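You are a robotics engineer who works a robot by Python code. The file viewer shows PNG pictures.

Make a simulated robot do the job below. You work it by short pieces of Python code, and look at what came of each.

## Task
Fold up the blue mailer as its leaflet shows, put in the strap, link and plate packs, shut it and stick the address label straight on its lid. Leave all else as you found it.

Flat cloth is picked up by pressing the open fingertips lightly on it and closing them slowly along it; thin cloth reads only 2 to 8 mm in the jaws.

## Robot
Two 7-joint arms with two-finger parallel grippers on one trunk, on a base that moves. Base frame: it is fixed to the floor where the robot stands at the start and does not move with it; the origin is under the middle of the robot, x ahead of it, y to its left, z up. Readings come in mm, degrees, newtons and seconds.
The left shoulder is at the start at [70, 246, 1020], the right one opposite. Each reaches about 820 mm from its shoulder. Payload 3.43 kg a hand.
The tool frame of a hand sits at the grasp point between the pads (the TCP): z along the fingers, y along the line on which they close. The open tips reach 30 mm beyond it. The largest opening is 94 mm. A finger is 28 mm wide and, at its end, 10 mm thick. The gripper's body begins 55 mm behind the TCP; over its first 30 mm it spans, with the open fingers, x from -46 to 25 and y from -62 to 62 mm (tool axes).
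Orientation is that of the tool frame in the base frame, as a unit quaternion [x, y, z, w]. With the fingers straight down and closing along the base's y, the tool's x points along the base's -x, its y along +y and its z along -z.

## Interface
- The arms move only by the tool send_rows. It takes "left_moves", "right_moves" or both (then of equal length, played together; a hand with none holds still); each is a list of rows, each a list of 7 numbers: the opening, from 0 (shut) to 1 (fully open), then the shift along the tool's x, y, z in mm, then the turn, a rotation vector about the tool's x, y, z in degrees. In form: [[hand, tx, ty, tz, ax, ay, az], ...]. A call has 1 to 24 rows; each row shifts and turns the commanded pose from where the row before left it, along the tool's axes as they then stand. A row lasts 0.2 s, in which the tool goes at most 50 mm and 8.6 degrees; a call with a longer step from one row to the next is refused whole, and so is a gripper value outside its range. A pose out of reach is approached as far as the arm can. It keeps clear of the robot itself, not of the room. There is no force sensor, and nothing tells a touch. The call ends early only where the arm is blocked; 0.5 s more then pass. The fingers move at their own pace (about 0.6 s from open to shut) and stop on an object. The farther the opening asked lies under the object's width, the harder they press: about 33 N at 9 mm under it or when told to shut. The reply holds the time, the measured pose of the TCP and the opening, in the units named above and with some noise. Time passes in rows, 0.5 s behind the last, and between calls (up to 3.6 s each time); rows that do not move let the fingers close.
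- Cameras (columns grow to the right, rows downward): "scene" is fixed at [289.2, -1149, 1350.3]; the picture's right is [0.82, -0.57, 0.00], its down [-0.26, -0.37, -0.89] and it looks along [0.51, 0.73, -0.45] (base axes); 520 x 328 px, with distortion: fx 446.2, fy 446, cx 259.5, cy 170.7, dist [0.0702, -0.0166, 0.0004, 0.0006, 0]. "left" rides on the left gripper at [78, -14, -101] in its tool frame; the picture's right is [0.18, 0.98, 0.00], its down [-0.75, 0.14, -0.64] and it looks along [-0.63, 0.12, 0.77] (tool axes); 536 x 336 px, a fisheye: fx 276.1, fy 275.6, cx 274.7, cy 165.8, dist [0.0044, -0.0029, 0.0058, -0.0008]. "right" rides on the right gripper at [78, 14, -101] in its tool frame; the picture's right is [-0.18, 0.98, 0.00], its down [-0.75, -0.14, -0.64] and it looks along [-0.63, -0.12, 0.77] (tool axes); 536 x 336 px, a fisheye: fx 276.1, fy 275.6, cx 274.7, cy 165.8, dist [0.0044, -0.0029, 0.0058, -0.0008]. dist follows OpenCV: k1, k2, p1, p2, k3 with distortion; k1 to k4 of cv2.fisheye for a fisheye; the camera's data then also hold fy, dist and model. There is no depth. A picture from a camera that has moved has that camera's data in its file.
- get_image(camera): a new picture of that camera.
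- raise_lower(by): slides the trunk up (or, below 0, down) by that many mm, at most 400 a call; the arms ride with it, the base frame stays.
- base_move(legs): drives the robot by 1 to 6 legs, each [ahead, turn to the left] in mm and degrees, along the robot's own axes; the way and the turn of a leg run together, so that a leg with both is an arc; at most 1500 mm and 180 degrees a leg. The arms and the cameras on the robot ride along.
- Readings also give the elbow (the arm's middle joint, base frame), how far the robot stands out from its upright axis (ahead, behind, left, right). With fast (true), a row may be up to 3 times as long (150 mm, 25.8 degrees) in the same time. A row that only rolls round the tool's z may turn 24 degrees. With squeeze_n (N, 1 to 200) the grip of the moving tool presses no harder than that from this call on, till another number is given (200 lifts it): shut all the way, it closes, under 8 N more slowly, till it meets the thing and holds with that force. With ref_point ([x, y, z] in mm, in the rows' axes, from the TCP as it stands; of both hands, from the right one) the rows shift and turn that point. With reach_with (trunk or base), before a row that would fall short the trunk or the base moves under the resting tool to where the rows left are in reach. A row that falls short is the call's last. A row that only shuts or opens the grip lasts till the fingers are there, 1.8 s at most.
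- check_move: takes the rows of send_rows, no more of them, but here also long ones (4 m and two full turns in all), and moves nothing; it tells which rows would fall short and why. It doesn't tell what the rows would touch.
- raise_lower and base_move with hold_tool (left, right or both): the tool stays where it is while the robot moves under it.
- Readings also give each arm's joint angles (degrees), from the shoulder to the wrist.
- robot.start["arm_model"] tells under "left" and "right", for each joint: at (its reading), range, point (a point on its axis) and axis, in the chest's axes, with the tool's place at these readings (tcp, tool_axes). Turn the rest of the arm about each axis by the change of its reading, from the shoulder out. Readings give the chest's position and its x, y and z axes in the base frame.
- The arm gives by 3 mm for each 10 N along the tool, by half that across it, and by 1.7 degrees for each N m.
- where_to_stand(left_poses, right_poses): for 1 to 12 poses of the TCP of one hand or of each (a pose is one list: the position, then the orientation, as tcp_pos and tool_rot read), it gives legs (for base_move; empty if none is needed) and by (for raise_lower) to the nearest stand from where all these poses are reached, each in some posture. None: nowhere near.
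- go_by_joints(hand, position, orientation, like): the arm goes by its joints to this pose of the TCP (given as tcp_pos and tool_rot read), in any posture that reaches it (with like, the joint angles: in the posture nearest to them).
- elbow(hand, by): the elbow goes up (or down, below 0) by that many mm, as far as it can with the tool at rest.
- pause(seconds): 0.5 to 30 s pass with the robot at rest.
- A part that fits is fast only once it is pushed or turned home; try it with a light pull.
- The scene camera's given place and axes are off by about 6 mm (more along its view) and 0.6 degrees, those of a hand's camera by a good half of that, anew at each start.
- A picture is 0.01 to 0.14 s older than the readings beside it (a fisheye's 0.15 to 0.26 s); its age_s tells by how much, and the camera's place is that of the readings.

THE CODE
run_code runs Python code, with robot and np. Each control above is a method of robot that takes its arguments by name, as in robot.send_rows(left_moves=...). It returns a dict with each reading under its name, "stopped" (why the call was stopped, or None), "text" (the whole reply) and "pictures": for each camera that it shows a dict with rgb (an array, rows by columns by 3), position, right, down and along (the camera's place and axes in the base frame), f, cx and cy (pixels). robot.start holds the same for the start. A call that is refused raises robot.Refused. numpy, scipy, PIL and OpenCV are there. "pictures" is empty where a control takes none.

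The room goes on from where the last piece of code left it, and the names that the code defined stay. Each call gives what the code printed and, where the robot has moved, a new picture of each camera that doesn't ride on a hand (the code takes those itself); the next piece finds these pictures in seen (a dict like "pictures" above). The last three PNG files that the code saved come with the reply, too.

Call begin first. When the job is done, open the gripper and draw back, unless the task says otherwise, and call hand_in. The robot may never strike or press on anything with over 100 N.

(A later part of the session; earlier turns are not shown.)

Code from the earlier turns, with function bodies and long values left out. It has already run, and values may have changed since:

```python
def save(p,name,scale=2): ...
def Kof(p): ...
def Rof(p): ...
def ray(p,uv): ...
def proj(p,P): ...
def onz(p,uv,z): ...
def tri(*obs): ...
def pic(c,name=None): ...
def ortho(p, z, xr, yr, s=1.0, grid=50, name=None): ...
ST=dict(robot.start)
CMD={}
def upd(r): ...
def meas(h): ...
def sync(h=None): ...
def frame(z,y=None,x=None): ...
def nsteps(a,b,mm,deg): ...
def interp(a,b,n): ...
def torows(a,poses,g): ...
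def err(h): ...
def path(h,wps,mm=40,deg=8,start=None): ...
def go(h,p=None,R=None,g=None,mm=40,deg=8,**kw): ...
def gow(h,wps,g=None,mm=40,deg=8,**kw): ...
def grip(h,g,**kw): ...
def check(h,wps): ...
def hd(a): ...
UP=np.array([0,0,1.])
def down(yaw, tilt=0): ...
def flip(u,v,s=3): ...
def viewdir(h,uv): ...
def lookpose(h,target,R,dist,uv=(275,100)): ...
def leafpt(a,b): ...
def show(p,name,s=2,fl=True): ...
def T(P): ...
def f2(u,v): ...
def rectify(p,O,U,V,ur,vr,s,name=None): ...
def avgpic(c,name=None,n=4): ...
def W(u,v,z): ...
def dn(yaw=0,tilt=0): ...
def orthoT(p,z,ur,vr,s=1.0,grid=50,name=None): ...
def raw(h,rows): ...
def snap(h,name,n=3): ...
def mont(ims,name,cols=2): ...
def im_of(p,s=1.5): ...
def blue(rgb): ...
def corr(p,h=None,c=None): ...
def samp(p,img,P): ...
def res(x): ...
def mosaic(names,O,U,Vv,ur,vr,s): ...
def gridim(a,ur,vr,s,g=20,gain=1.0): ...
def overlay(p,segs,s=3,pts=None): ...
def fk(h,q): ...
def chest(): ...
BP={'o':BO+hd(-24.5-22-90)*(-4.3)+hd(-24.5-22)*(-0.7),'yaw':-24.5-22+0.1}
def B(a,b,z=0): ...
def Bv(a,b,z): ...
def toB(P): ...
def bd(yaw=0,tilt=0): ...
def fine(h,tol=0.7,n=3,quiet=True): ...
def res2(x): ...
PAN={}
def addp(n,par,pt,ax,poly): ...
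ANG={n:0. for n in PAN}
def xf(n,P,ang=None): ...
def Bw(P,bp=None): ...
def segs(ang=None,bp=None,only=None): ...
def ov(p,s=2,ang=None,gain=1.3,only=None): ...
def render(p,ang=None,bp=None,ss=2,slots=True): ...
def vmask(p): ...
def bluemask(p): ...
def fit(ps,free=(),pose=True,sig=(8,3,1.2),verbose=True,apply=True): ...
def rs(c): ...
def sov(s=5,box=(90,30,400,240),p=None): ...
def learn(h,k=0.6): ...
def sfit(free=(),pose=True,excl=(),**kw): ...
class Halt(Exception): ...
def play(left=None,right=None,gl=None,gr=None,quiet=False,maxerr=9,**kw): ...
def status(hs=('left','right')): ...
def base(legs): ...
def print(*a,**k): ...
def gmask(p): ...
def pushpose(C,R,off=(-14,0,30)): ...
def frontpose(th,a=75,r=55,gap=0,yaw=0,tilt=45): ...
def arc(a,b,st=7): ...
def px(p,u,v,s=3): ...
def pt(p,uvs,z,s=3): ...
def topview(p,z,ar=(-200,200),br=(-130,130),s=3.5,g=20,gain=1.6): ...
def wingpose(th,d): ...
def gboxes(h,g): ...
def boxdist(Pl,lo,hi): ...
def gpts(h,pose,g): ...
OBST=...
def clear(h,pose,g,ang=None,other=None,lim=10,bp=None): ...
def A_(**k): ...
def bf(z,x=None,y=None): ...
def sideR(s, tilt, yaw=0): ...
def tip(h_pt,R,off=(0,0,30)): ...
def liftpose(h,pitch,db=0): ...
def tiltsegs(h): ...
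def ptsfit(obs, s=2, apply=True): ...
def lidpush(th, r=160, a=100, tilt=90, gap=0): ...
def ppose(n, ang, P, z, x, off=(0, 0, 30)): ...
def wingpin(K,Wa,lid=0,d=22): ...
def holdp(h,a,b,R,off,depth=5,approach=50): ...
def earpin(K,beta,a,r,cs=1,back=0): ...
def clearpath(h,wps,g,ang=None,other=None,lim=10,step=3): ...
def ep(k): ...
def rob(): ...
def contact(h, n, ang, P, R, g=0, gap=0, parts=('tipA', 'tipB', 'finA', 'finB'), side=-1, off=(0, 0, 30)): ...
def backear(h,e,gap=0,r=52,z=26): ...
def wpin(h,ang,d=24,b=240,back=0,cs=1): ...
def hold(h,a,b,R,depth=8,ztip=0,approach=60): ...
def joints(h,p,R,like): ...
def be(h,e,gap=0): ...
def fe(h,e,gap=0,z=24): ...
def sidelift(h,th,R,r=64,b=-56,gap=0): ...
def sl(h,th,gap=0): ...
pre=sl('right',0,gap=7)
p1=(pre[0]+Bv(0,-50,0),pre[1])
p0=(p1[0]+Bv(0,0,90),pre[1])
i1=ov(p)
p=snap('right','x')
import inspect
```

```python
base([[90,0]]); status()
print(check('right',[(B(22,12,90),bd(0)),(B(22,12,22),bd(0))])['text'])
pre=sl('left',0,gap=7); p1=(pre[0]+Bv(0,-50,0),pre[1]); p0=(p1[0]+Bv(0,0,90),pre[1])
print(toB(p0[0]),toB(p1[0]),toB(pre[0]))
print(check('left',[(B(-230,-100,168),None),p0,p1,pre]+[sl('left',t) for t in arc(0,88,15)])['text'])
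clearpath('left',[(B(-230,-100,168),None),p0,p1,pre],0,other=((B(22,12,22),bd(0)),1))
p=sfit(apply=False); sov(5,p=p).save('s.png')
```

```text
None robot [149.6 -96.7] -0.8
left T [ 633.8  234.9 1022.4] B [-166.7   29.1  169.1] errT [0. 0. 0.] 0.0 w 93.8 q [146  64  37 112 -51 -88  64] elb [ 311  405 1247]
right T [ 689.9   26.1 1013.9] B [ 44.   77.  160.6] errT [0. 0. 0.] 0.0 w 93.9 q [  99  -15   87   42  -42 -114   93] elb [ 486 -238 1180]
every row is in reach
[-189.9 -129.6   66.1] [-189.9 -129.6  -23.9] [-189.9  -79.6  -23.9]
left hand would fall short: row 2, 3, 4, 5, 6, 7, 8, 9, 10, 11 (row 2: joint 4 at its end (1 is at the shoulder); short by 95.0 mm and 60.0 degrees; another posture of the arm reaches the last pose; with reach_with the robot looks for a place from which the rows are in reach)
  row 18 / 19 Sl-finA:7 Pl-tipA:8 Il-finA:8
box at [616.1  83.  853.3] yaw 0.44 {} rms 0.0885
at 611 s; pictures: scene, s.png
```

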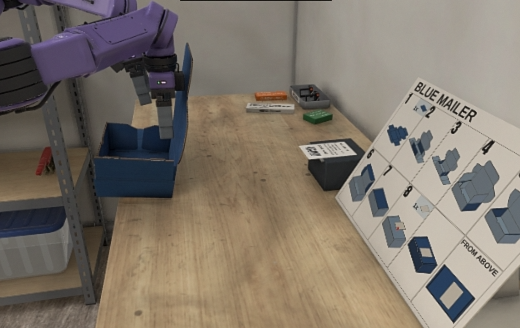

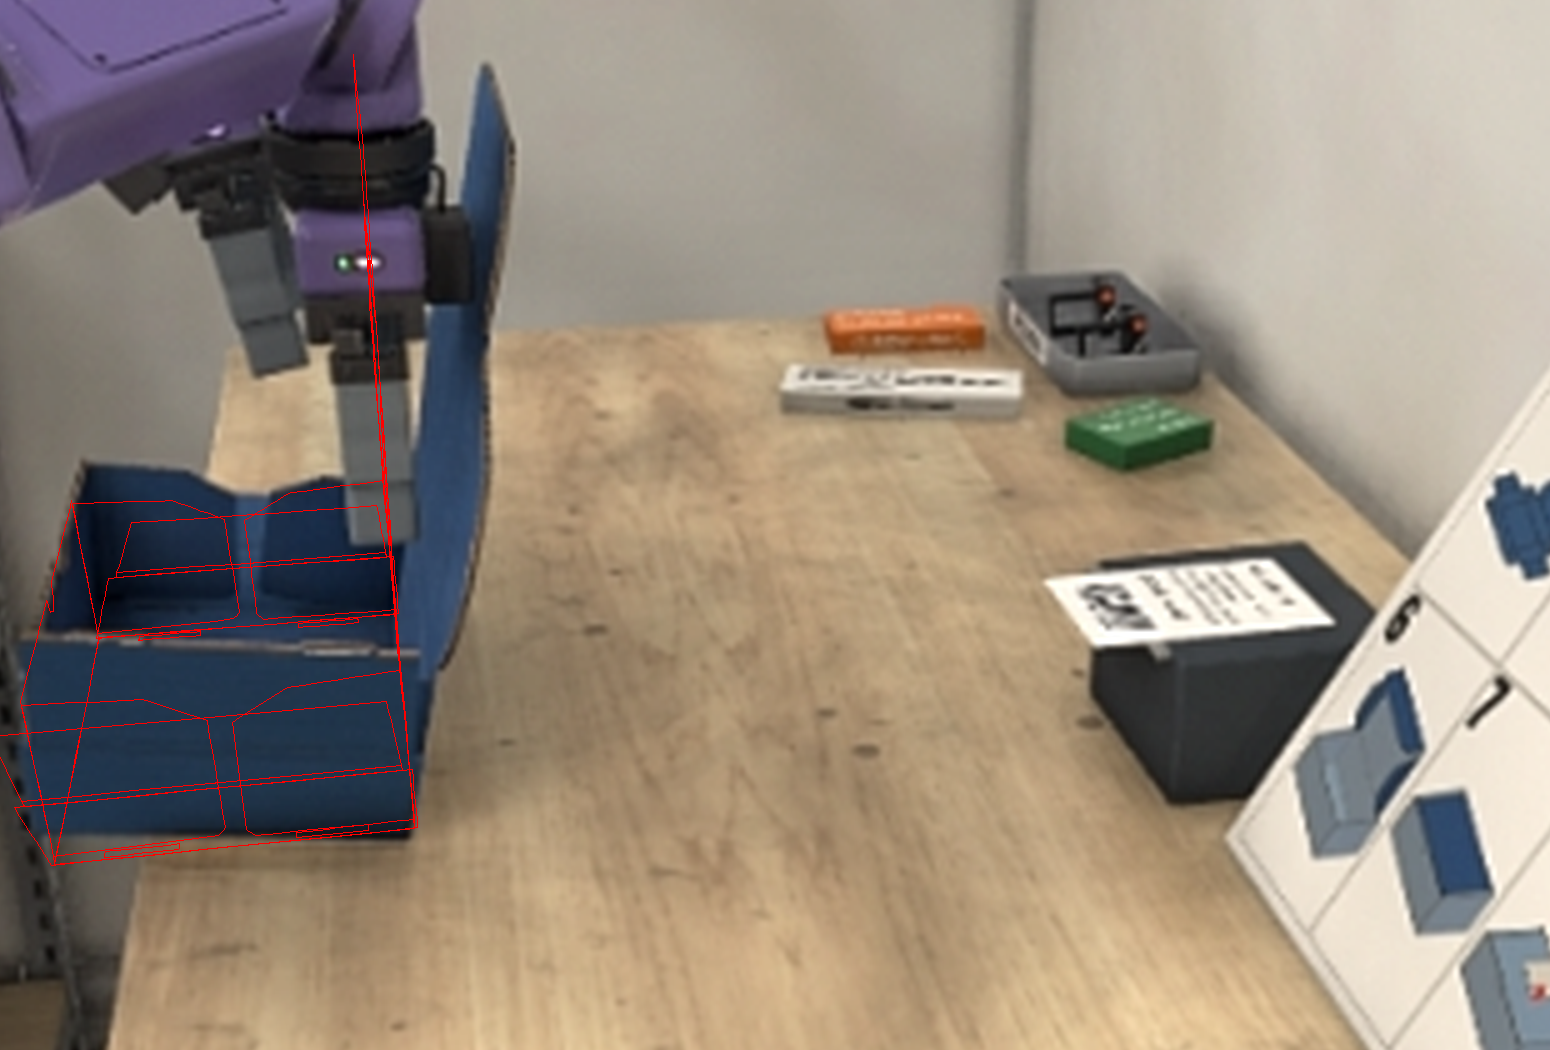

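```python
L=path('left',[(CMD['left'][0]+Bv(0,-85,0),None)],mm=6); R_=path('right',[(CMD['right'][0]+Bv(0,-85,0),None)],mm=6)
play(left=L,right=R_)
p=sfit(free=('lid','Sr','F','K'),apply=False); sov(5,p=p).save('s.png')
```

```text
left T [ 548.5  234.  1022.5] B [-169.2  -56.1  169.2] errT [-0.3  2.5  0.1] 0.1 w 93.8 q [ 156   85   36  130  -52 -108   79] elb [ 251  438 1169]
right T [ 606.1   22.  1013.4] B [ 44.8  -6.8 160.1] errT [ 1.2 -0.8 -0.5] 0.0 w 93.9 q [ 103   -3   85   74  -41 -108  109] elb [ 497 -296 1202]
box at [605.2  60.3 853.3] yaw 1.39 {'lid': np.float64(-4.5), 'Sr': np.float64(32.9), 'F': np.float64(93.4), 'K': np.float64(93.5)} rms 0.0439
at 615 s; pictures: scene, s.png
```

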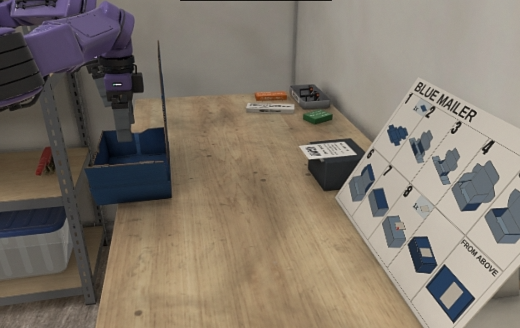

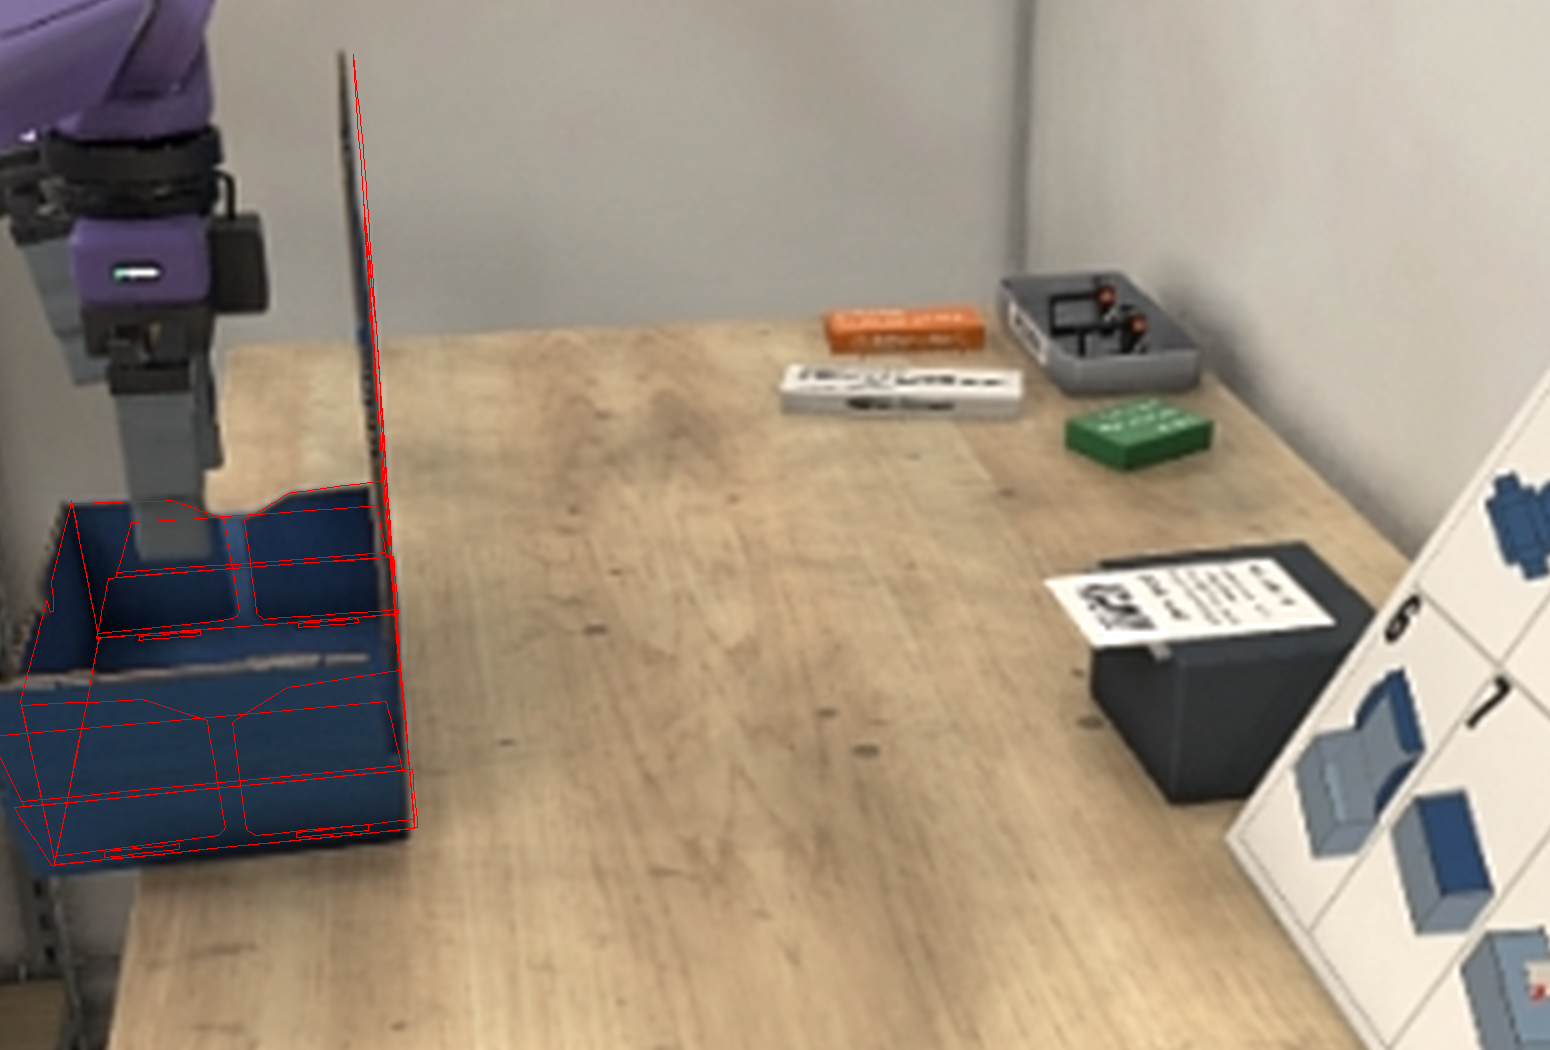

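```python
pr=snap('right','r1'); pl=snap('left','l1')
mont([ov(pr,1.5),ov(pl,1.5)],'a.png')
fit([pr,pl],free=('Sr','F','K'),apply=False)
print(OBST)
```

```text
box at [611.3  66.3 853.3] yaw 0.89 {'Sr': np.float64(45.1), 'F': np.float64(98.1), 'K': np.float64(91.5)} rms 0.1234
{'disp': ((1003, -100, 850), (1160, 25, 935)), 'leaflet': ((1055, -560, 850), (1250, -130, 1130)), 'wall': ((1255, -2000, 0), (1400, 2000, 2500))}
at 616 s; pictures: scene, a.png
```

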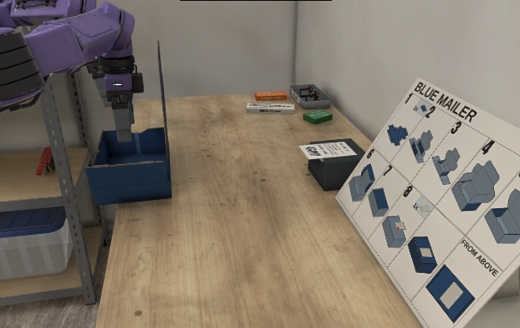

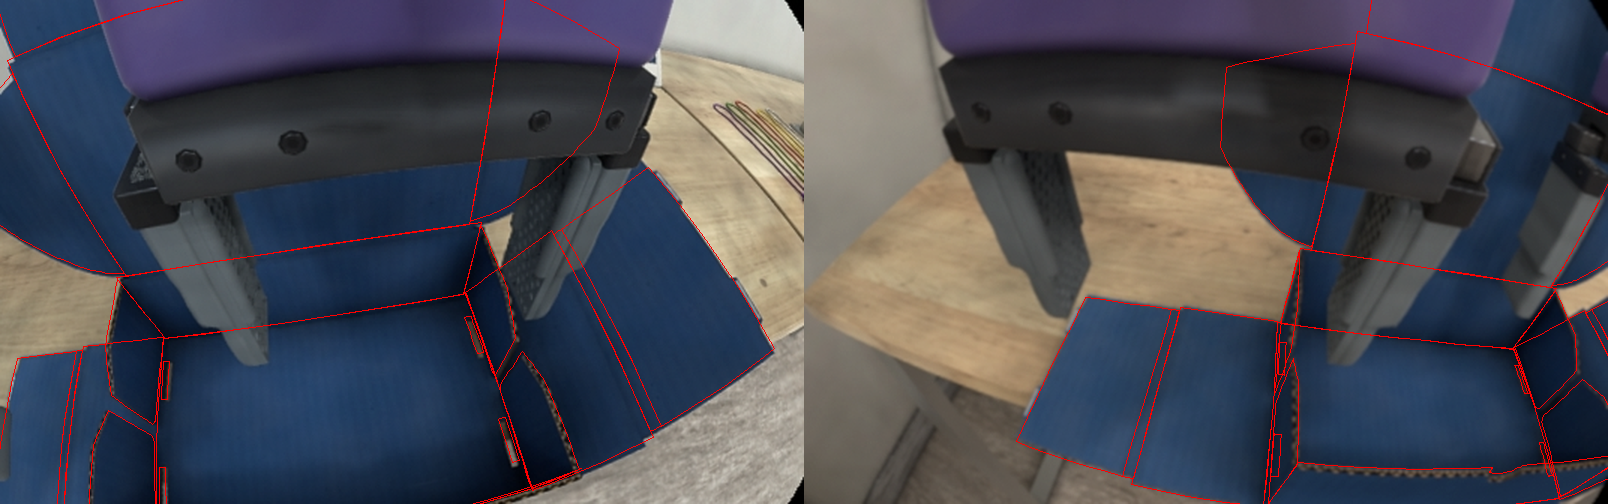

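```python
ANG['Sr']=45.5
upd(robot.raise_lower(by=60)); sync(); status(); print(ST['chest'] if 'chest' in ST else [k for k in ST])
print(check('right',[(B(22,5,90),bd(0)),(B(22,5,22),bd(0))])['text'])
pre=sl('left',0,gap=7); p1=(pre[0]+Bv(0,-50,0),pre[1]); p0=(p1[0]+Bv(0,0,90),pre[1])
wl=[(B(-215,-70,100),bd(0,30)),(B(-200,-110,70),bd(-5,65)),p0,p1,pre]
print(check('left',wl+[sl('left',t) for t in arc(0,88,15)])['text'])
clearpath('left',wl,0,other=((B(22,12,22),bd(0)),1))
```

```text
left T [ 548.6  233.5 1081.9] B [-168.7  -56.   228.6] errT [0. 0. 0.] 0.0 w 93.8 q [ 152   86   40  130  -52 -108   79] elb [ 253  436 1223]
right T [ 606.3   21.9 1074.2] B [ 45.   -6.7 220.9] errT [0. 0. 0.] 0.0 w 93.9 q [ 103   -3   86   73  -41 -108  109] elb [ 496 -297 1265]
['stopped', 'text', 'clock', 'left_tcp_pos', 'left_tool_rot', 'left_grip_width', 'left_joint angles', 'left_elbow', 'right_tcp_pos', 'right_tool_rot', 'right_grip_width', 'right_joint angles', 'right_elbow', 'trunk travel left (down, up)', 'robot x, y, heading', 'stands out', 'chest position', 'chest axes', 'pictures', 'arm_model', "right joints allow a turn about the tool's z of", "left joints allow a turn about the tool's z of", 'left hand out of reach, approached as far as the arm can']
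every row is in reach
left hand would fall short: row 2, 3, 4, 5, 6, 7, 8, 9, 10, 11, 12 (row 2: joint 4 at its end (1 is at the shoulder); short by 43.0 mm and 28.0 degrees; another posture of the arm reaches the last pose; with reach_with the robot looks for a place from which the rows are in reach)
  row 16 / 17 Sl-finA:7 Pl-tipA:8 Il-finA:8
at 617 s; pictures: scene
```

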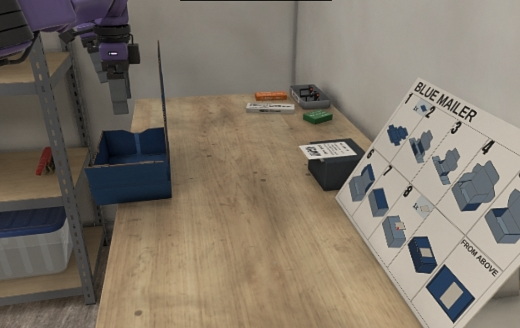

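```python
def sl2(th,gap=0,yaw=-22):
    t=np.radians(th); return sidelift('left',th,bd(yaw,82),r=58-14*np.sin(t)+10*np.cos(t),b=-52,gap=gap)
for yaw in (-15,-22,-30):
    pre=sl2(0,7,yaw); p1=(pre[0]+Bv(0,-45,0),pre[1]); p0=(p1[0]+Bv(0,0,80),pre[1])
    wl=[(B(-215,-70,110),bd(yaw,25)),(B(-215,-100,70),bd(yaw,60)),p0,p1,pre]
    print(yaw,toB(pre[0]),check('left',wl+[sl2(t,0,yaw) for t in arc(0,88,15)])['text'])
    clearpath('left',wl,0,other=((B(22,12,22),bd(0)),1))
```

```text
-15 [-195.   -80.7  -23.8] every row is in reach
  row 15 / 16 Sl-finA:7 Pl-finA:7 Il-finA:7
-22 [-198.4  -79.5  -23.9] every row is in reach
  row 15 / 16 Sl-finA:7 Pl-finA:7 Il-finA:7
-30 [-202.2  -77.7  -23.9] every row is in reach
  row 15 / 17 Sl-tipA:10
  row 16 / 17 Sl-finB:7 Pl-finA:7 Il-finA:6
at 617 s; pictures: scene
```

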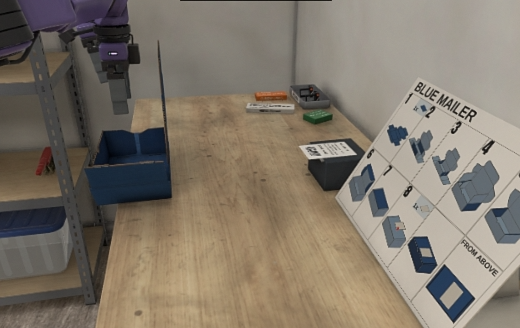

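```python
yaw=-15
pre=sl2(0,7,yaw); p1=(pre[0]+Bv(0,-45,0),pre[1]); p0=(p1[0]+Bv(0,0,80),pre[1])
gow('left',[(B(-215,-70,110),bd(yaw,25)),(B(-215,-100,70),bd(yaw,60)),p0,p1],g=0); learn('left')
hold('right',22,5,bd(0))
go('left',*pre,mm=12)
print(clear('left',meas('left'),0,other=(meas('right'),1)))
pr=snap('right','r1'); pl=snap('left','l1')
mont([ov(pr,1.5),ov(pl,1.5)],'a.png')
```

```text
left T [477.2 254.6 831.5] B [-192.6 -126.6  -21.8] errT [-0.8 -2.4  2. ] 0.4 w 0.0 q [ 116  121    2  117 -130   46  -32] elb [  91  397 1108]
right T [616.7  45.6 883.6] B [21.8  4.7 30.3] errT [-0.3  0.2  8.3] 0.5 w 93.8 q [ 82 -12  75  60 -64 -89  97] elb [ 492 -253 1158]
left T [522.9 258.5 829.2] B [-194.7  -80.8  -24.1] errT [-0.1 -0.3 -0.3] 0.3 w 0.0 q [ 129  122   -4  112 -126   39  -30] elb [ 111  393 1085]
Sl-finA:7 Pl-finA:8 Il-finA:8
at 627 s; pictures: scene, a.png
```

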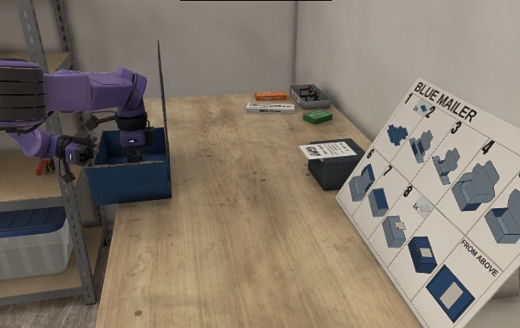

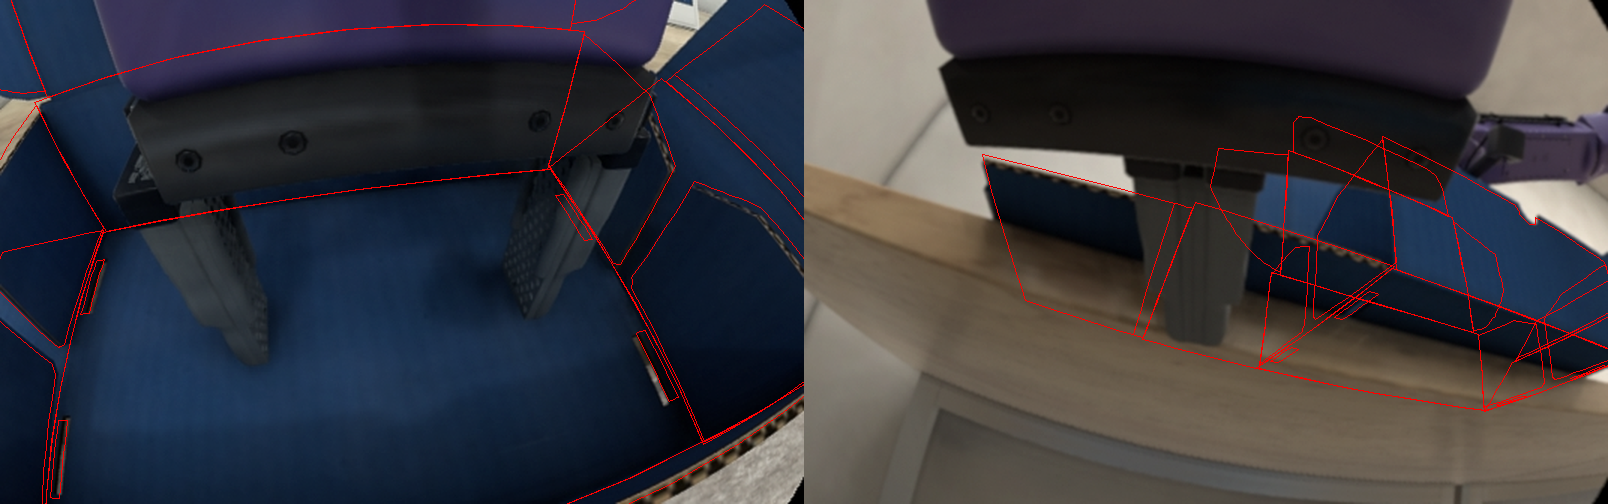

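```python
ths=arc(0,88,5)
for t in (30,60,88): print(t,clear('left',sl2(t,0,yaw),0,A_(Sl=t),other=(meas('right'),1),lim=6))
gow('left',[sl2(t,0,yaw) for t in ths],mm=10)
ANG['Sl']=88
pr=snap('right','r1'); pl=snap('left','l1')
mont([ov(pr,1.5),ov(pl,1.5)],'a.png'); status()
```

```text
30 Sl-tipB:0
60 Sl-tipB:0
88 Fel-tipB:4 Sl-tipB:0
left T [528.1 207.5 900.5] B [-143.5  -77.6   47.2] errT [ 3.1  1.8 -0.8] 0.4 w 0.0 q [ 122  132    8  130 -108   22  -47] elb [  64  365 1072]
left T [528.  207.4 900.4] B [-143.5  -77.7   47.1] errT [ 3.   1.8 -0.9] 0.3 w 0.0 q [ 122  132    8  130 -108   22  -47] elb [  67  364 1074]
right T [616.7  45.6 883.6] B [21.8  4.7 30.3] errT [-0.3  0.2  8.3] 0.5 w 93.8 q [ 83 -12  75  60 -63 -89  97] elb [ 491 -259 1158]
at 633 s; pictures: scene, a.png
```

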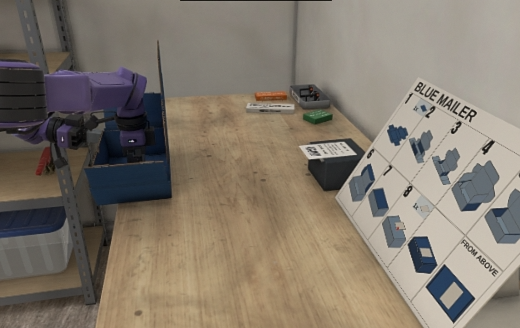

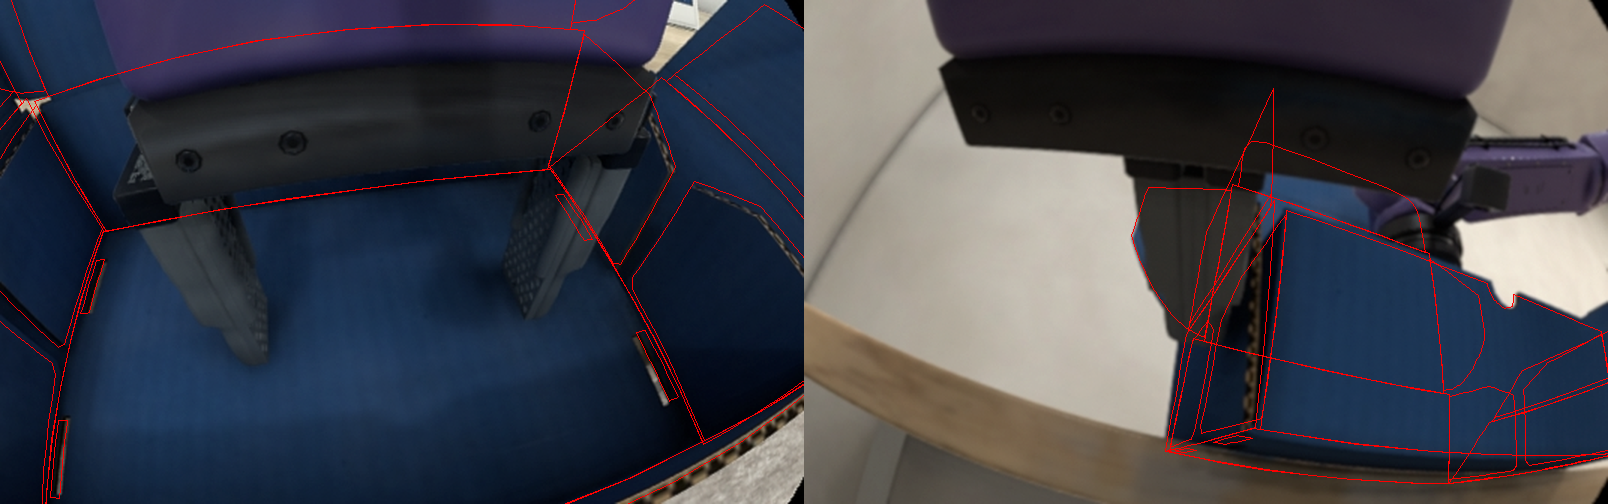

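```python
gow('left',[sl2(t,0,yaw) for t in arc(85,35,7)],mm=12)
go('left',CMD['left'][0]+Bv(0,-60,0),mm=20)
go('right',B(22,5,45),mm=8,quiet=True); 
hold('right',44,0,bd(0),approach=15)
pr=snap('right','r1'); pl=snap('left','l1')
ANG['Sl']=47
fit([pr,pl],free=('Sl',),pose=False)
mont([ov(pr,1.5),ov(pl,1.5)],'a.png'); status()
```

```text
left T [525.9 250.7 873.2] B [-186.8  -78.1   19.9] errT [ 2.5  0.9 -1.4] 0.2 w 0.0 q [ 119  122    8  122 -118   34  -34] elb [  98  400 1104]
left T [465.5 249.5 875. ] B [-187.9 -138.5   21.7] errT [2.1 2.  0.4] 0.3 w 0.0 q [ 104  125   14  126 -129   42  -32] elb [  63  389 1134]
right T [612.3  21.9 882.8] B [45.3 -0.7 29.5] errT [-0.7 -1.3  7.5] 0.2 w 93.8 q [ 84  -6  75  68 -64 -89  99] elb [ 500 -279 1162]
box at [611.2  67.1 853.3] yaw 1.24 {'Sl': np.float64(70.4)} rms 0.1544
left T [464.3 248.6 875.2] B [-187.1 -139.7   21.9] errT [0.9 1.1 0.6] 0.3 w 0.0 q [ 102  125   15  127 -129   41  -32] elb [  65  388 1133]
right T [612.3  21.9 882.8] B [45.3 -0.7 29.5] errT [-0.7 -1.3  7.5] 0.2 w 93.8 q [ 84  -6  75  68 -64 -89  99] elb [ 500 -279 1162]
at 640 s; pictures: scene, a.png
```

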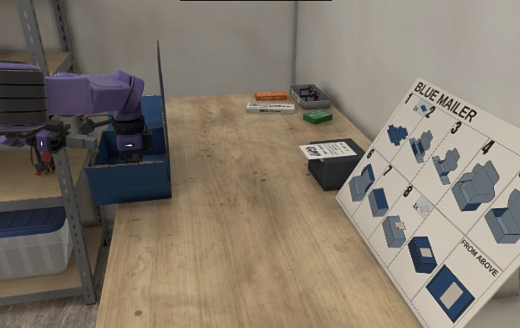

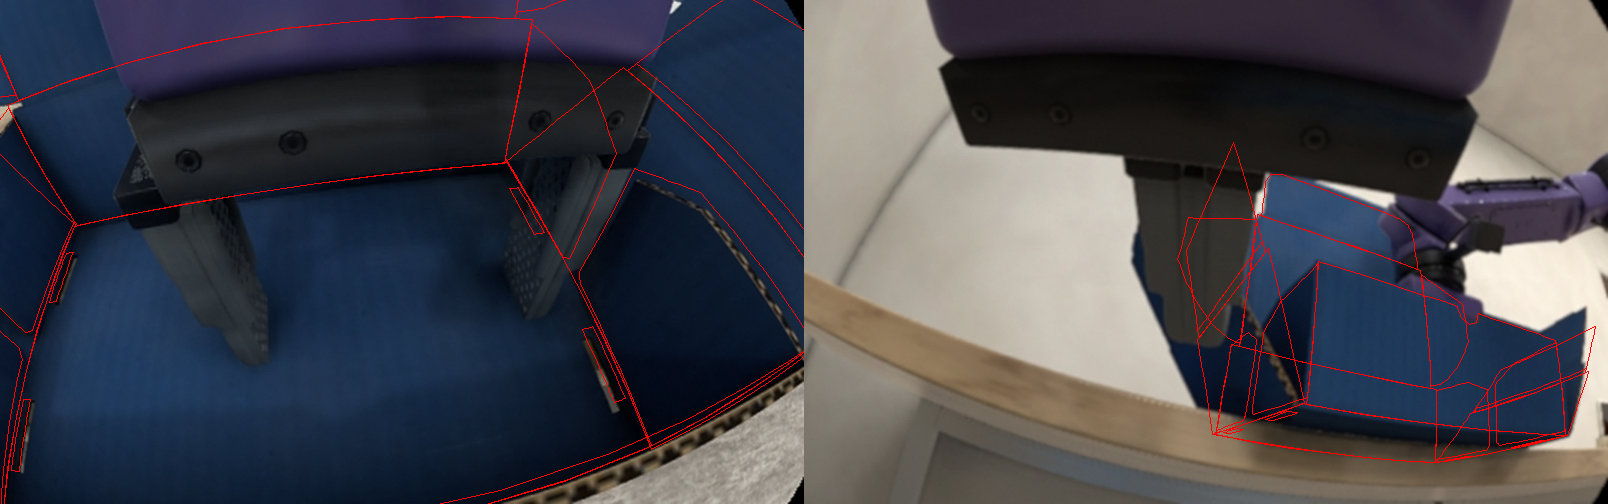

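```python
ANG['Sl']=47
def rollpt(phi,r):
    # right-side numbers (a,z) of the inner panel's outer face; hinges on the mid-plane
    p=np.radians(phi); H=np.array([119.3,81.4-1.4])+6.8*np.array([-np.sin(p/2),np.cos(p/2)])
    return H+r*np.array([-np.sin(p),np.cos(p)])+1.4*np.array([np.cos(p),np.sin(p)])
def rollpose(h,phi,r=46,w0=68,zmin=35,aL=120.2,b=0,da=0,dz=0):
    s=1 if h=='right' else -1; P=rollpt(phi,r); dx=aL-P[0]
    zL=max(P[1]-np.sqrt(w0**2-dx**2),zmin) ; L=np.array([aL,zL]); d=P-L; w=np.linalg.norm(d)
    t=np.degrees(np.arctan2(d[1],-d[0])); R=sideR(s,t); M=(P+L)/2
    return tip((s*(M[0]+da),b,M[1]+dz),R),w/94,t,zL
for phi in (0,20,45,70,90,100,120,140,160,170,180):
    ps,g,t,zL=rollpose('left',phi); print(phi,toB(ps[0]),round(g*94,1),round(t,1),round(zL,1),clear('left',ps,g,A_(Sl=90,Pl=phi/2,Il=phi/2),other=(meas('right'),1),lim=6))
R0=sideR(-1,88)
st=(B(-300,0,98),R0)
wl=[(B(-250,-150,110),None),(B(-310,-80,110),bd(-50,85)),st]
clearpath('left',wl,0.72)
print(check('left',wl+[rollpose('left',f)[0] for f in (0,30,60,90,120,150,180)])['text'])
```

```text
0 [-150.4    0.    98.6] 68.0 90.4 64.8 Fel-tipA:-1 Kel-tipA:-2 Sl-tipA:-2 Il-tipB:-1
20 [-141.1    0.   104.7] 68.0 76.0 64.4 Fel-tipA:-1 Kel-tipA:-1 Sl-tipA:-1 Il-tipB:-2
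45 [-128.4    0.   106.1] 68.0 59.0 61.5 Fel-tipA:-1 Kel-tipA:-1 Sl-tipA:-2 Il-tipB:-2
70 [-117.9    0.    99.3] 68.0 45.6 54.0 Fel-tipA:-1 Kel-tipA:-2 Sl-tipA:-1 Il-tipB:-2
90 [-113.8    0.    86.9] 68.0 40.5 42.0 Fel-tipA:-1 Kel-tipA:-2 Sl-tipA:-1 Il-tipB:-1
100 [-113.5   -0.    79.5] 67.1 39.6 35 Fel-tipA:-1 Kel-tipA:-2 Sl-tipA:-0 Il-tipB:-1
120 [-111.2    0.    74.5] 54.3 29.3 35 Fel-tipA:-1 Kel-tipA:-2 Sl-tipA:-1 Il-tipB:-1
140 [-111.     0.    69.9] 40.1 18.9 35 Fel-tipA:-1 Kel-tipA:-2 Sl-tipA:-1 Il-tipB:-1
160 [-112.     0.    66.4] 24.9 7.9 35 Fel-tipA:-1 Kel-tipA:-2 Sl-tipA:-2 Pl-finA:6 Il-tipB:-1
170 [-112.6    0.    65.3] 17.0 1.8 35 Fel-tipA:-1 Kel-tipA:-2 Sl-tipA:-2 Pl-finA:1 Il-tipB:-1
180 [-112.4    0.    64.3] 9.2 -6.3 35 Fel-tipA:-4 Kel-tipA:-5 Sl-finA:-7 Pl-finA:-6 Il-tipB:-1
left hand would fall short: row 3, 4, 5, 6, 7, 8, 9, 10 (row 3: joint 3, 5 at its end (1 is at the shoulder); short by 61.0 mm and 69.0 degrees; another posture of the arm reaches the last pose; with reach_with the robot looks for a place from which the rows are in reach)
at 640 s; pictures: scene
```

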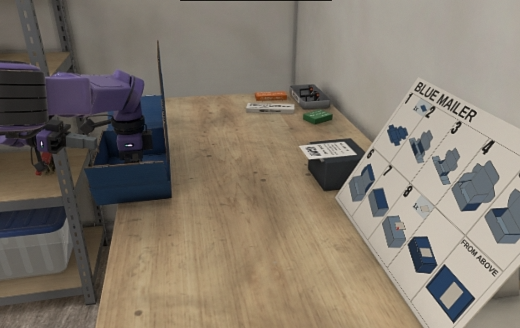

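```python
def rollpose(h,phi,r=46,w0=68,zmin=35,aL=120.2,b=0,da=0,dz=0):
    s=1 if h=='right' else -1; P=rollpt(phi,r); dx=aL-P[0]
    zL=max(P[1]-np.sqrt(w0**2-dx**2),zmin) ; L=np.array([aL,zL]); d=P-L
    t=np.degrees(np.arctan2(d[1],-d[0])); t=min(max(t,(180-phi)*0.35),90); y=np.array([-np.cos(np.radians(t)),np.sin(np.radians(t))]); w=d@y
    R=sideR(s,t); M=L+y*w/2
    return tip((s*(M[0]+da),b,M[1]+dz),R),w/94,t,zL
st=(B(-310,0,98),sideR(-1,88))
for wl in ([(B(-300,-140,80),None),(B(-330,-100,130),bd(-15,20)),(B(-330,-40,130),sideR(-1,40)),st],
           [(B(-300,-140,80),None),(B(-330,-100,130),bd(0,0)),(B(-330,-40,130),sideR(-1,40)),st]):
    clearpath('left',wl,0.72)
    print(check('left',wl+[rollpose('left',f)[0] for f in (0,30,60,90,120,150,180)])['text'])
```

```text
left hand would fall short: row 2, 3, 4, 5, 6, 7, 8, 9, 10, 11 (row 2: joint 2, 5 at its end (1 is at the shoulder); short by 6.0 mm and 5.0 degrees; another posture of the arm reaches the last pose; with reach_with the robot looks for a place from which the rows are in reach)
left hand would fall short: row 2, 3, 4, 5, 6, 7, 8, 9, 10, 11 (row 2: joint 2, 5 at its end (1 is at the shoulder); short by 21.0 mm and 24.0 degrees; another posture of the arm reaches the last pose; with reach_with the robot looks for a place from which the rows are in reach)
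at 640 s; pictures: scene
```

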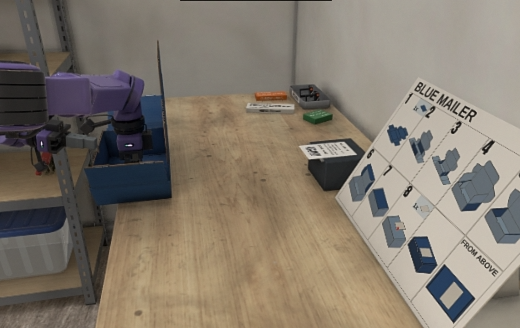

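```python
wl=[(B(-300,-140,80),None),(B(-420,-110,200),bd(-15,70))]
print(check('left',wl)['text'])
gow('left',wl)
joints('left',B(-420,-60,210),sideR(-1,20),[125,65,50,100,-50,-80,60])
print(check('left',[(B(-350,0,130),sideR(-1,70)),st]+[rollpose('left',f)[0] for f in (0,30,60,90,120,150,180)])['text']); status()
```

```text
every row is in reach
left T [ 484.8  483.3 1052.1] B [-420.8 -110.   198.8] errT [-0.1  0.8 -1.2] 0.3 w 0.0 q [  40  133   94  113 -149   48   34] elb [ 104  382 1337]
left T [ 535.3  484.4 1064.1] B [-419.9  -59.5  210.8] errT [0. 0. 0.] 0.0 w 0.0 q [  90   95   99   81  -26 -128   38] elb [ 217  441 1192]
every row is in reach
left T [ 535.3  484.4 1064.1] B [-419.9  -59.5  210.8] errT [0. 0. 0.] 0.0 w 0.0 q [  90   95   99   81  -26 -128   38] elb [ 217  441 1192]
right T [612.3  21.9 882.8] B [45.3 -0.7 29.5] errT [-0.7 -1.3  7.5] 0.2 w 93.9 q [ 85  -6  75  68 -63 -90  99] elb [ 501 -282 1155]
at 647 s; pictures: scene
```

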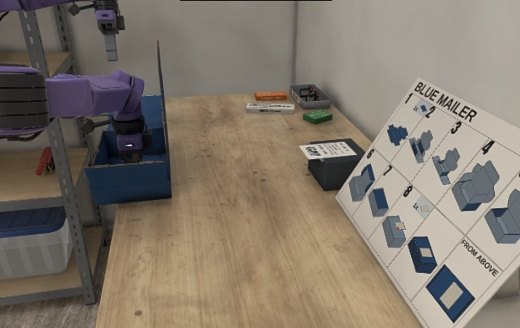

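```python
go('left',B(-300,0,190),sideR(-1,35),g=1); learn('left')
pl=snap('left','l1'); pr=snap('right','r1')
fit([pl],free=('Sl',),pose=True,apply=False)
mont([ov(pl,3)],'a.png',1); mont([ov(pr,3,gain=2)],'b.png',1)
```

```text
left T [ 597.8  368.1 1044. ] B [-301.3   -1.7  190.7] errT [-1.7  1.2  0.7] 0.4 w 94.0 q [  89   86   93   85  -19 -111   37] elb [ 261  437 1188]
box at [615.   51.7 853.3] yaw 0.86 {'Sl': np.float64(49.2)} rms 0.1305
at 649 s; pictures: scene, a.png, b.png
```

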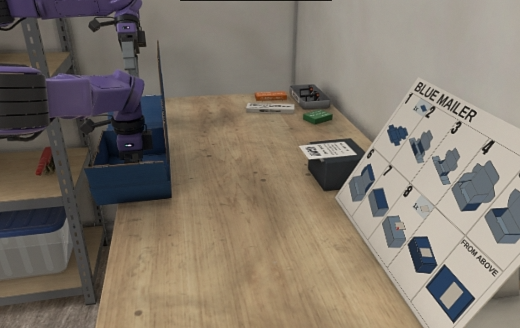

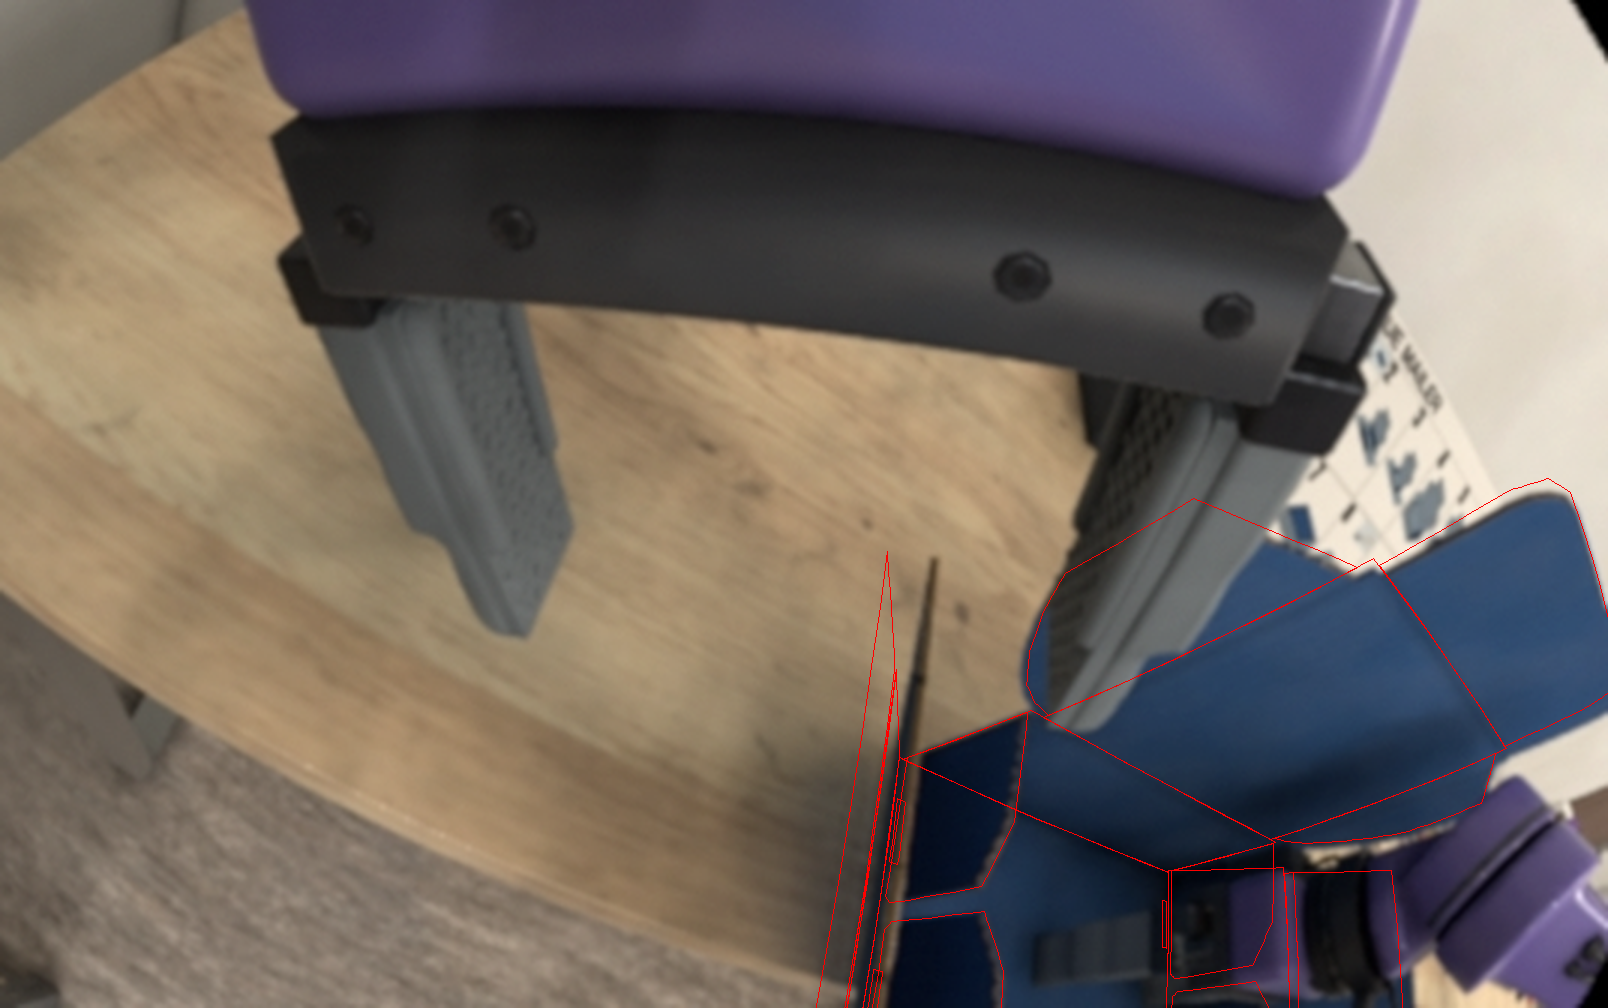

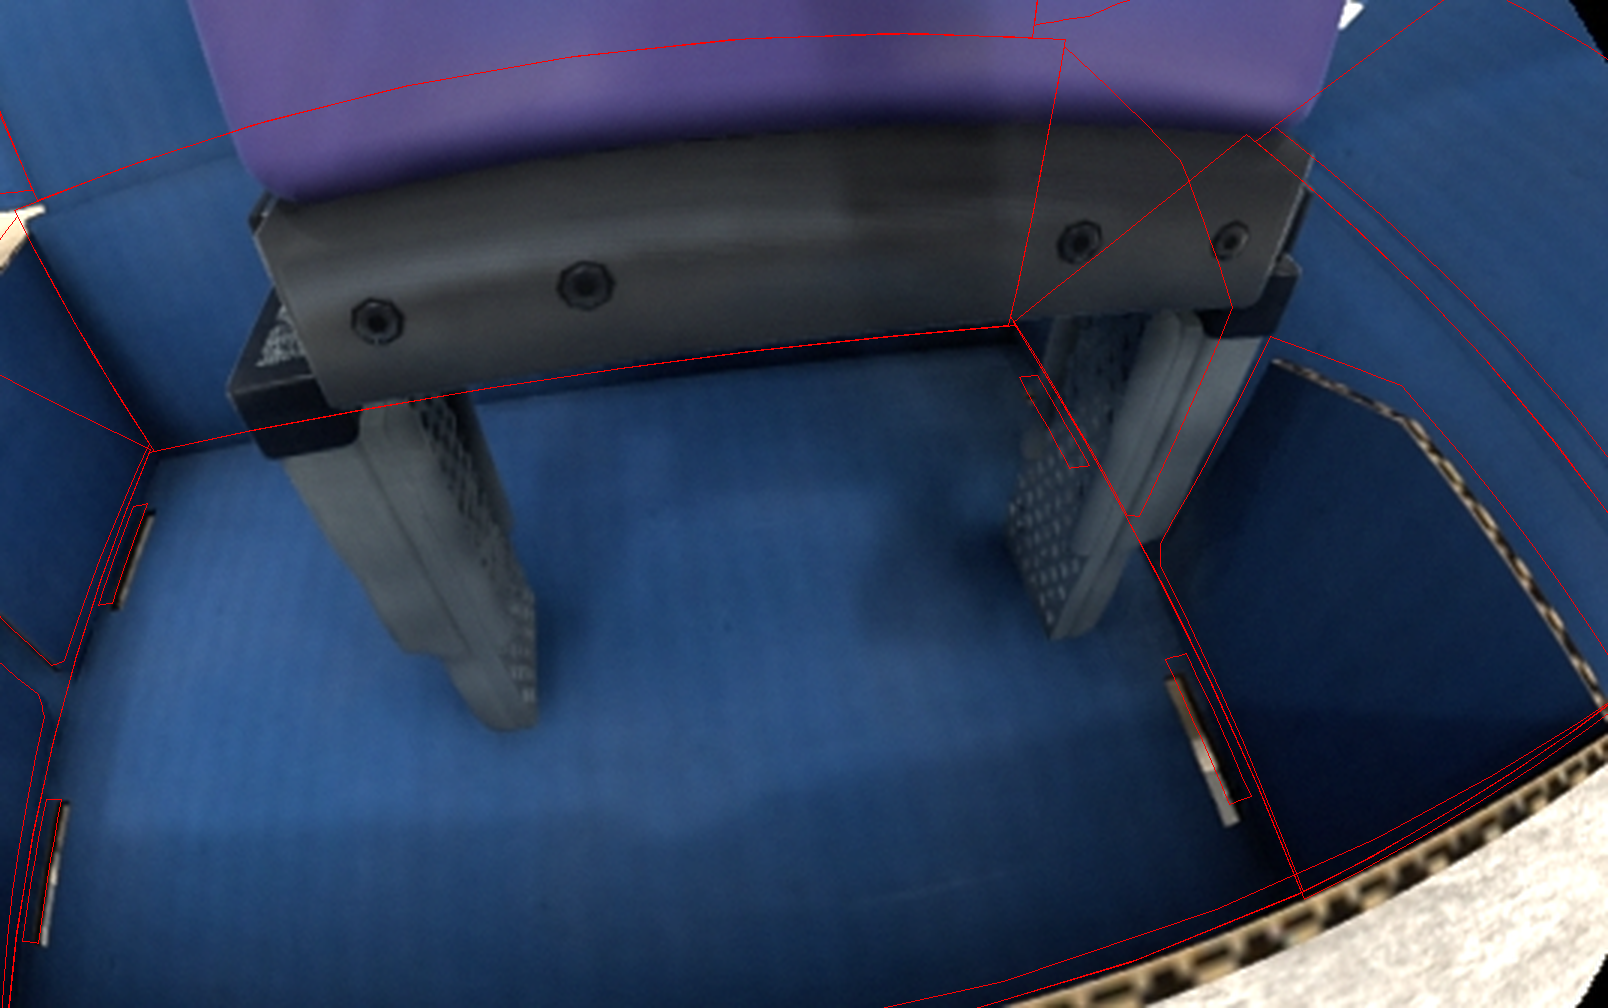

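```python
print(pt(pr,[(148,514),(112,607),(60,802),(38,944),(1178,677),(1236,823)],0))
print(pt(pl,[(1030,712)],79),pt(pl,[(985,912),(982,886)],59))
```

```text
[[-110.3   52.3    0. ]
 [-111.8   23.8    0. ]
 [-112.4  -25.5    0. ]
 [-112.1  -56.2    0. ]
 [ 112.9  -29.2    0. ]
 [ 111.8  -59.7    0. ]]
[[-118.    75.4   79. ]] [[-115.2   -5.    59. ]
 [-118.2    4.9   59. ]]
at 649 s; pictures: none, as the robot has not moved
```

```python
ptsfit([(pr,(148,514),(-112,55,0)),(pr,(112,607),(-112,25,0)),(pr,(60,802),(-112,-25,0)),(pr,(38,944),(-112,-55,0)),(pr,(1178,677),(112,-25,0)),(pr,(1236,823),(112,-55,0))],s=3)
ANG['Sl']=52
def pushwall(h,th,gap=0,g=0,tilt=84):
    s=1 if h=='right' else -1; n='S'+h[0]
    return contact(h,n,A_(**{n:th}),(s*(119.3+64),0),sideR(s,tilt),g=g,gap=gap)
a0=pushwall('left',45,gap=10)
wl=[(B(-330,0,130),sideR(-1,70)),(a0[0]+Bv(-70,0,20),a0[1]),a0]
print([toB(w[0]) for w in wl]); clearpath('left',wl,0,lim=15,step=2)
for t in (52,70,88): print(t,toB(pushwall('left',t)[0]),clear('left',pushwall('left',t),0,A_(Sl=t),other=(meas('right'),1),lim=15))
print(check('left',wl+[pushwall('left',t) for t in (52,70,88)]+[rollpose('left',f)[0] for f in (10,30,60,90,120,150,180)])['text'])
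```

```text
box at [608.3  66.5 853.3] yaw 0.46 res [ 1.4 -0.1 -0.5 -0.5 -1.  -0.2 -0.1  0.2  0.1  0.7  0.2 -0.1]
[array([-330.,   -0.,  130.]), array([-278.9,    0. ,   53.8]), array([-208.9,    0. ,   33.8])]
  row 8 / 10 table-body:6 table-rail:6
  row 9 / 10 table-body:-4 table-rail:-4 table-flange:15 table-wrist:6
52 [-195.3    0.    48.3] Sl-tipB:0 Pl-tipB:6 Il-tipB:11 table-body:10 table-rail:10
70 [-177.7    0.    60.8] Sl-tipB:0 Pl-tipB:7 Il-tipB:13
88 [-155.5   -0.    67. ] Fel-tipB:4 Kel-tipB:4 Sl-tipB:0 Pl-tipB:6 Il-tipB:13
every row is in reach
at 649 s; pictures: scene
```

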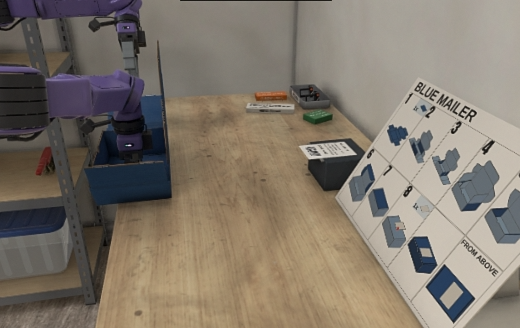

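```python
def pw(h,t): return pushwall(h,t,tilt=np.interp(t,[52,88],[73,84]))
a1=pw('left',52); a0=(a1[0]+Bv(-25,0,0),a1[1])
wl=[(B(-330,0,130),sideR(-1,65)),(a0[0]+Bv(-70,0,15),a0[1]),a0]
clearpath('left',wl,0,lim=15,step=2); print(clear('left',a1,0,lim=15))
gow('left',wl[:2],g=0); learn('left'); go('left',*a0,mm=20); learn('left')
gow('left',[pw('left',t) for t in arc(52,88,4)],mm=8)
ANG['Sl']=88
pl=snap('left','l1'); pr=snap('right','r1')
mont([ov(pl,1.5),ov(pr,1.5,gain=2)],'a.png')
```

```text
Sl-tipB:0 Pl-tipB:6 Il-tipB:10
left T [600.9 357.1 920.1] B [-290.6    0.    66.8] errT [ 0.  -0.4 -0.6] 0.4 w 0.1 q [  63   69   87   52   28 -120    8] elb [ 328  407 1127]
left T [601.4 285.2 904.6] B [-218.8   -1.4   51.3] errT [-1.3 -2.3 -1.1] 0.5 w 0.1 q [  63   72   84   69   18 -100    0] elb [ 316  417 1137]
left T [603.8 222.8 922. ] B [-156.4   -0.6   68.7] errT [-0.6  0.9  1.7] 0.3 w 0.1 q [ 61  70  84  76  27 -96  -4] elb [ 320  413 1127]
at 656 s; pictures: scene, a.png
```

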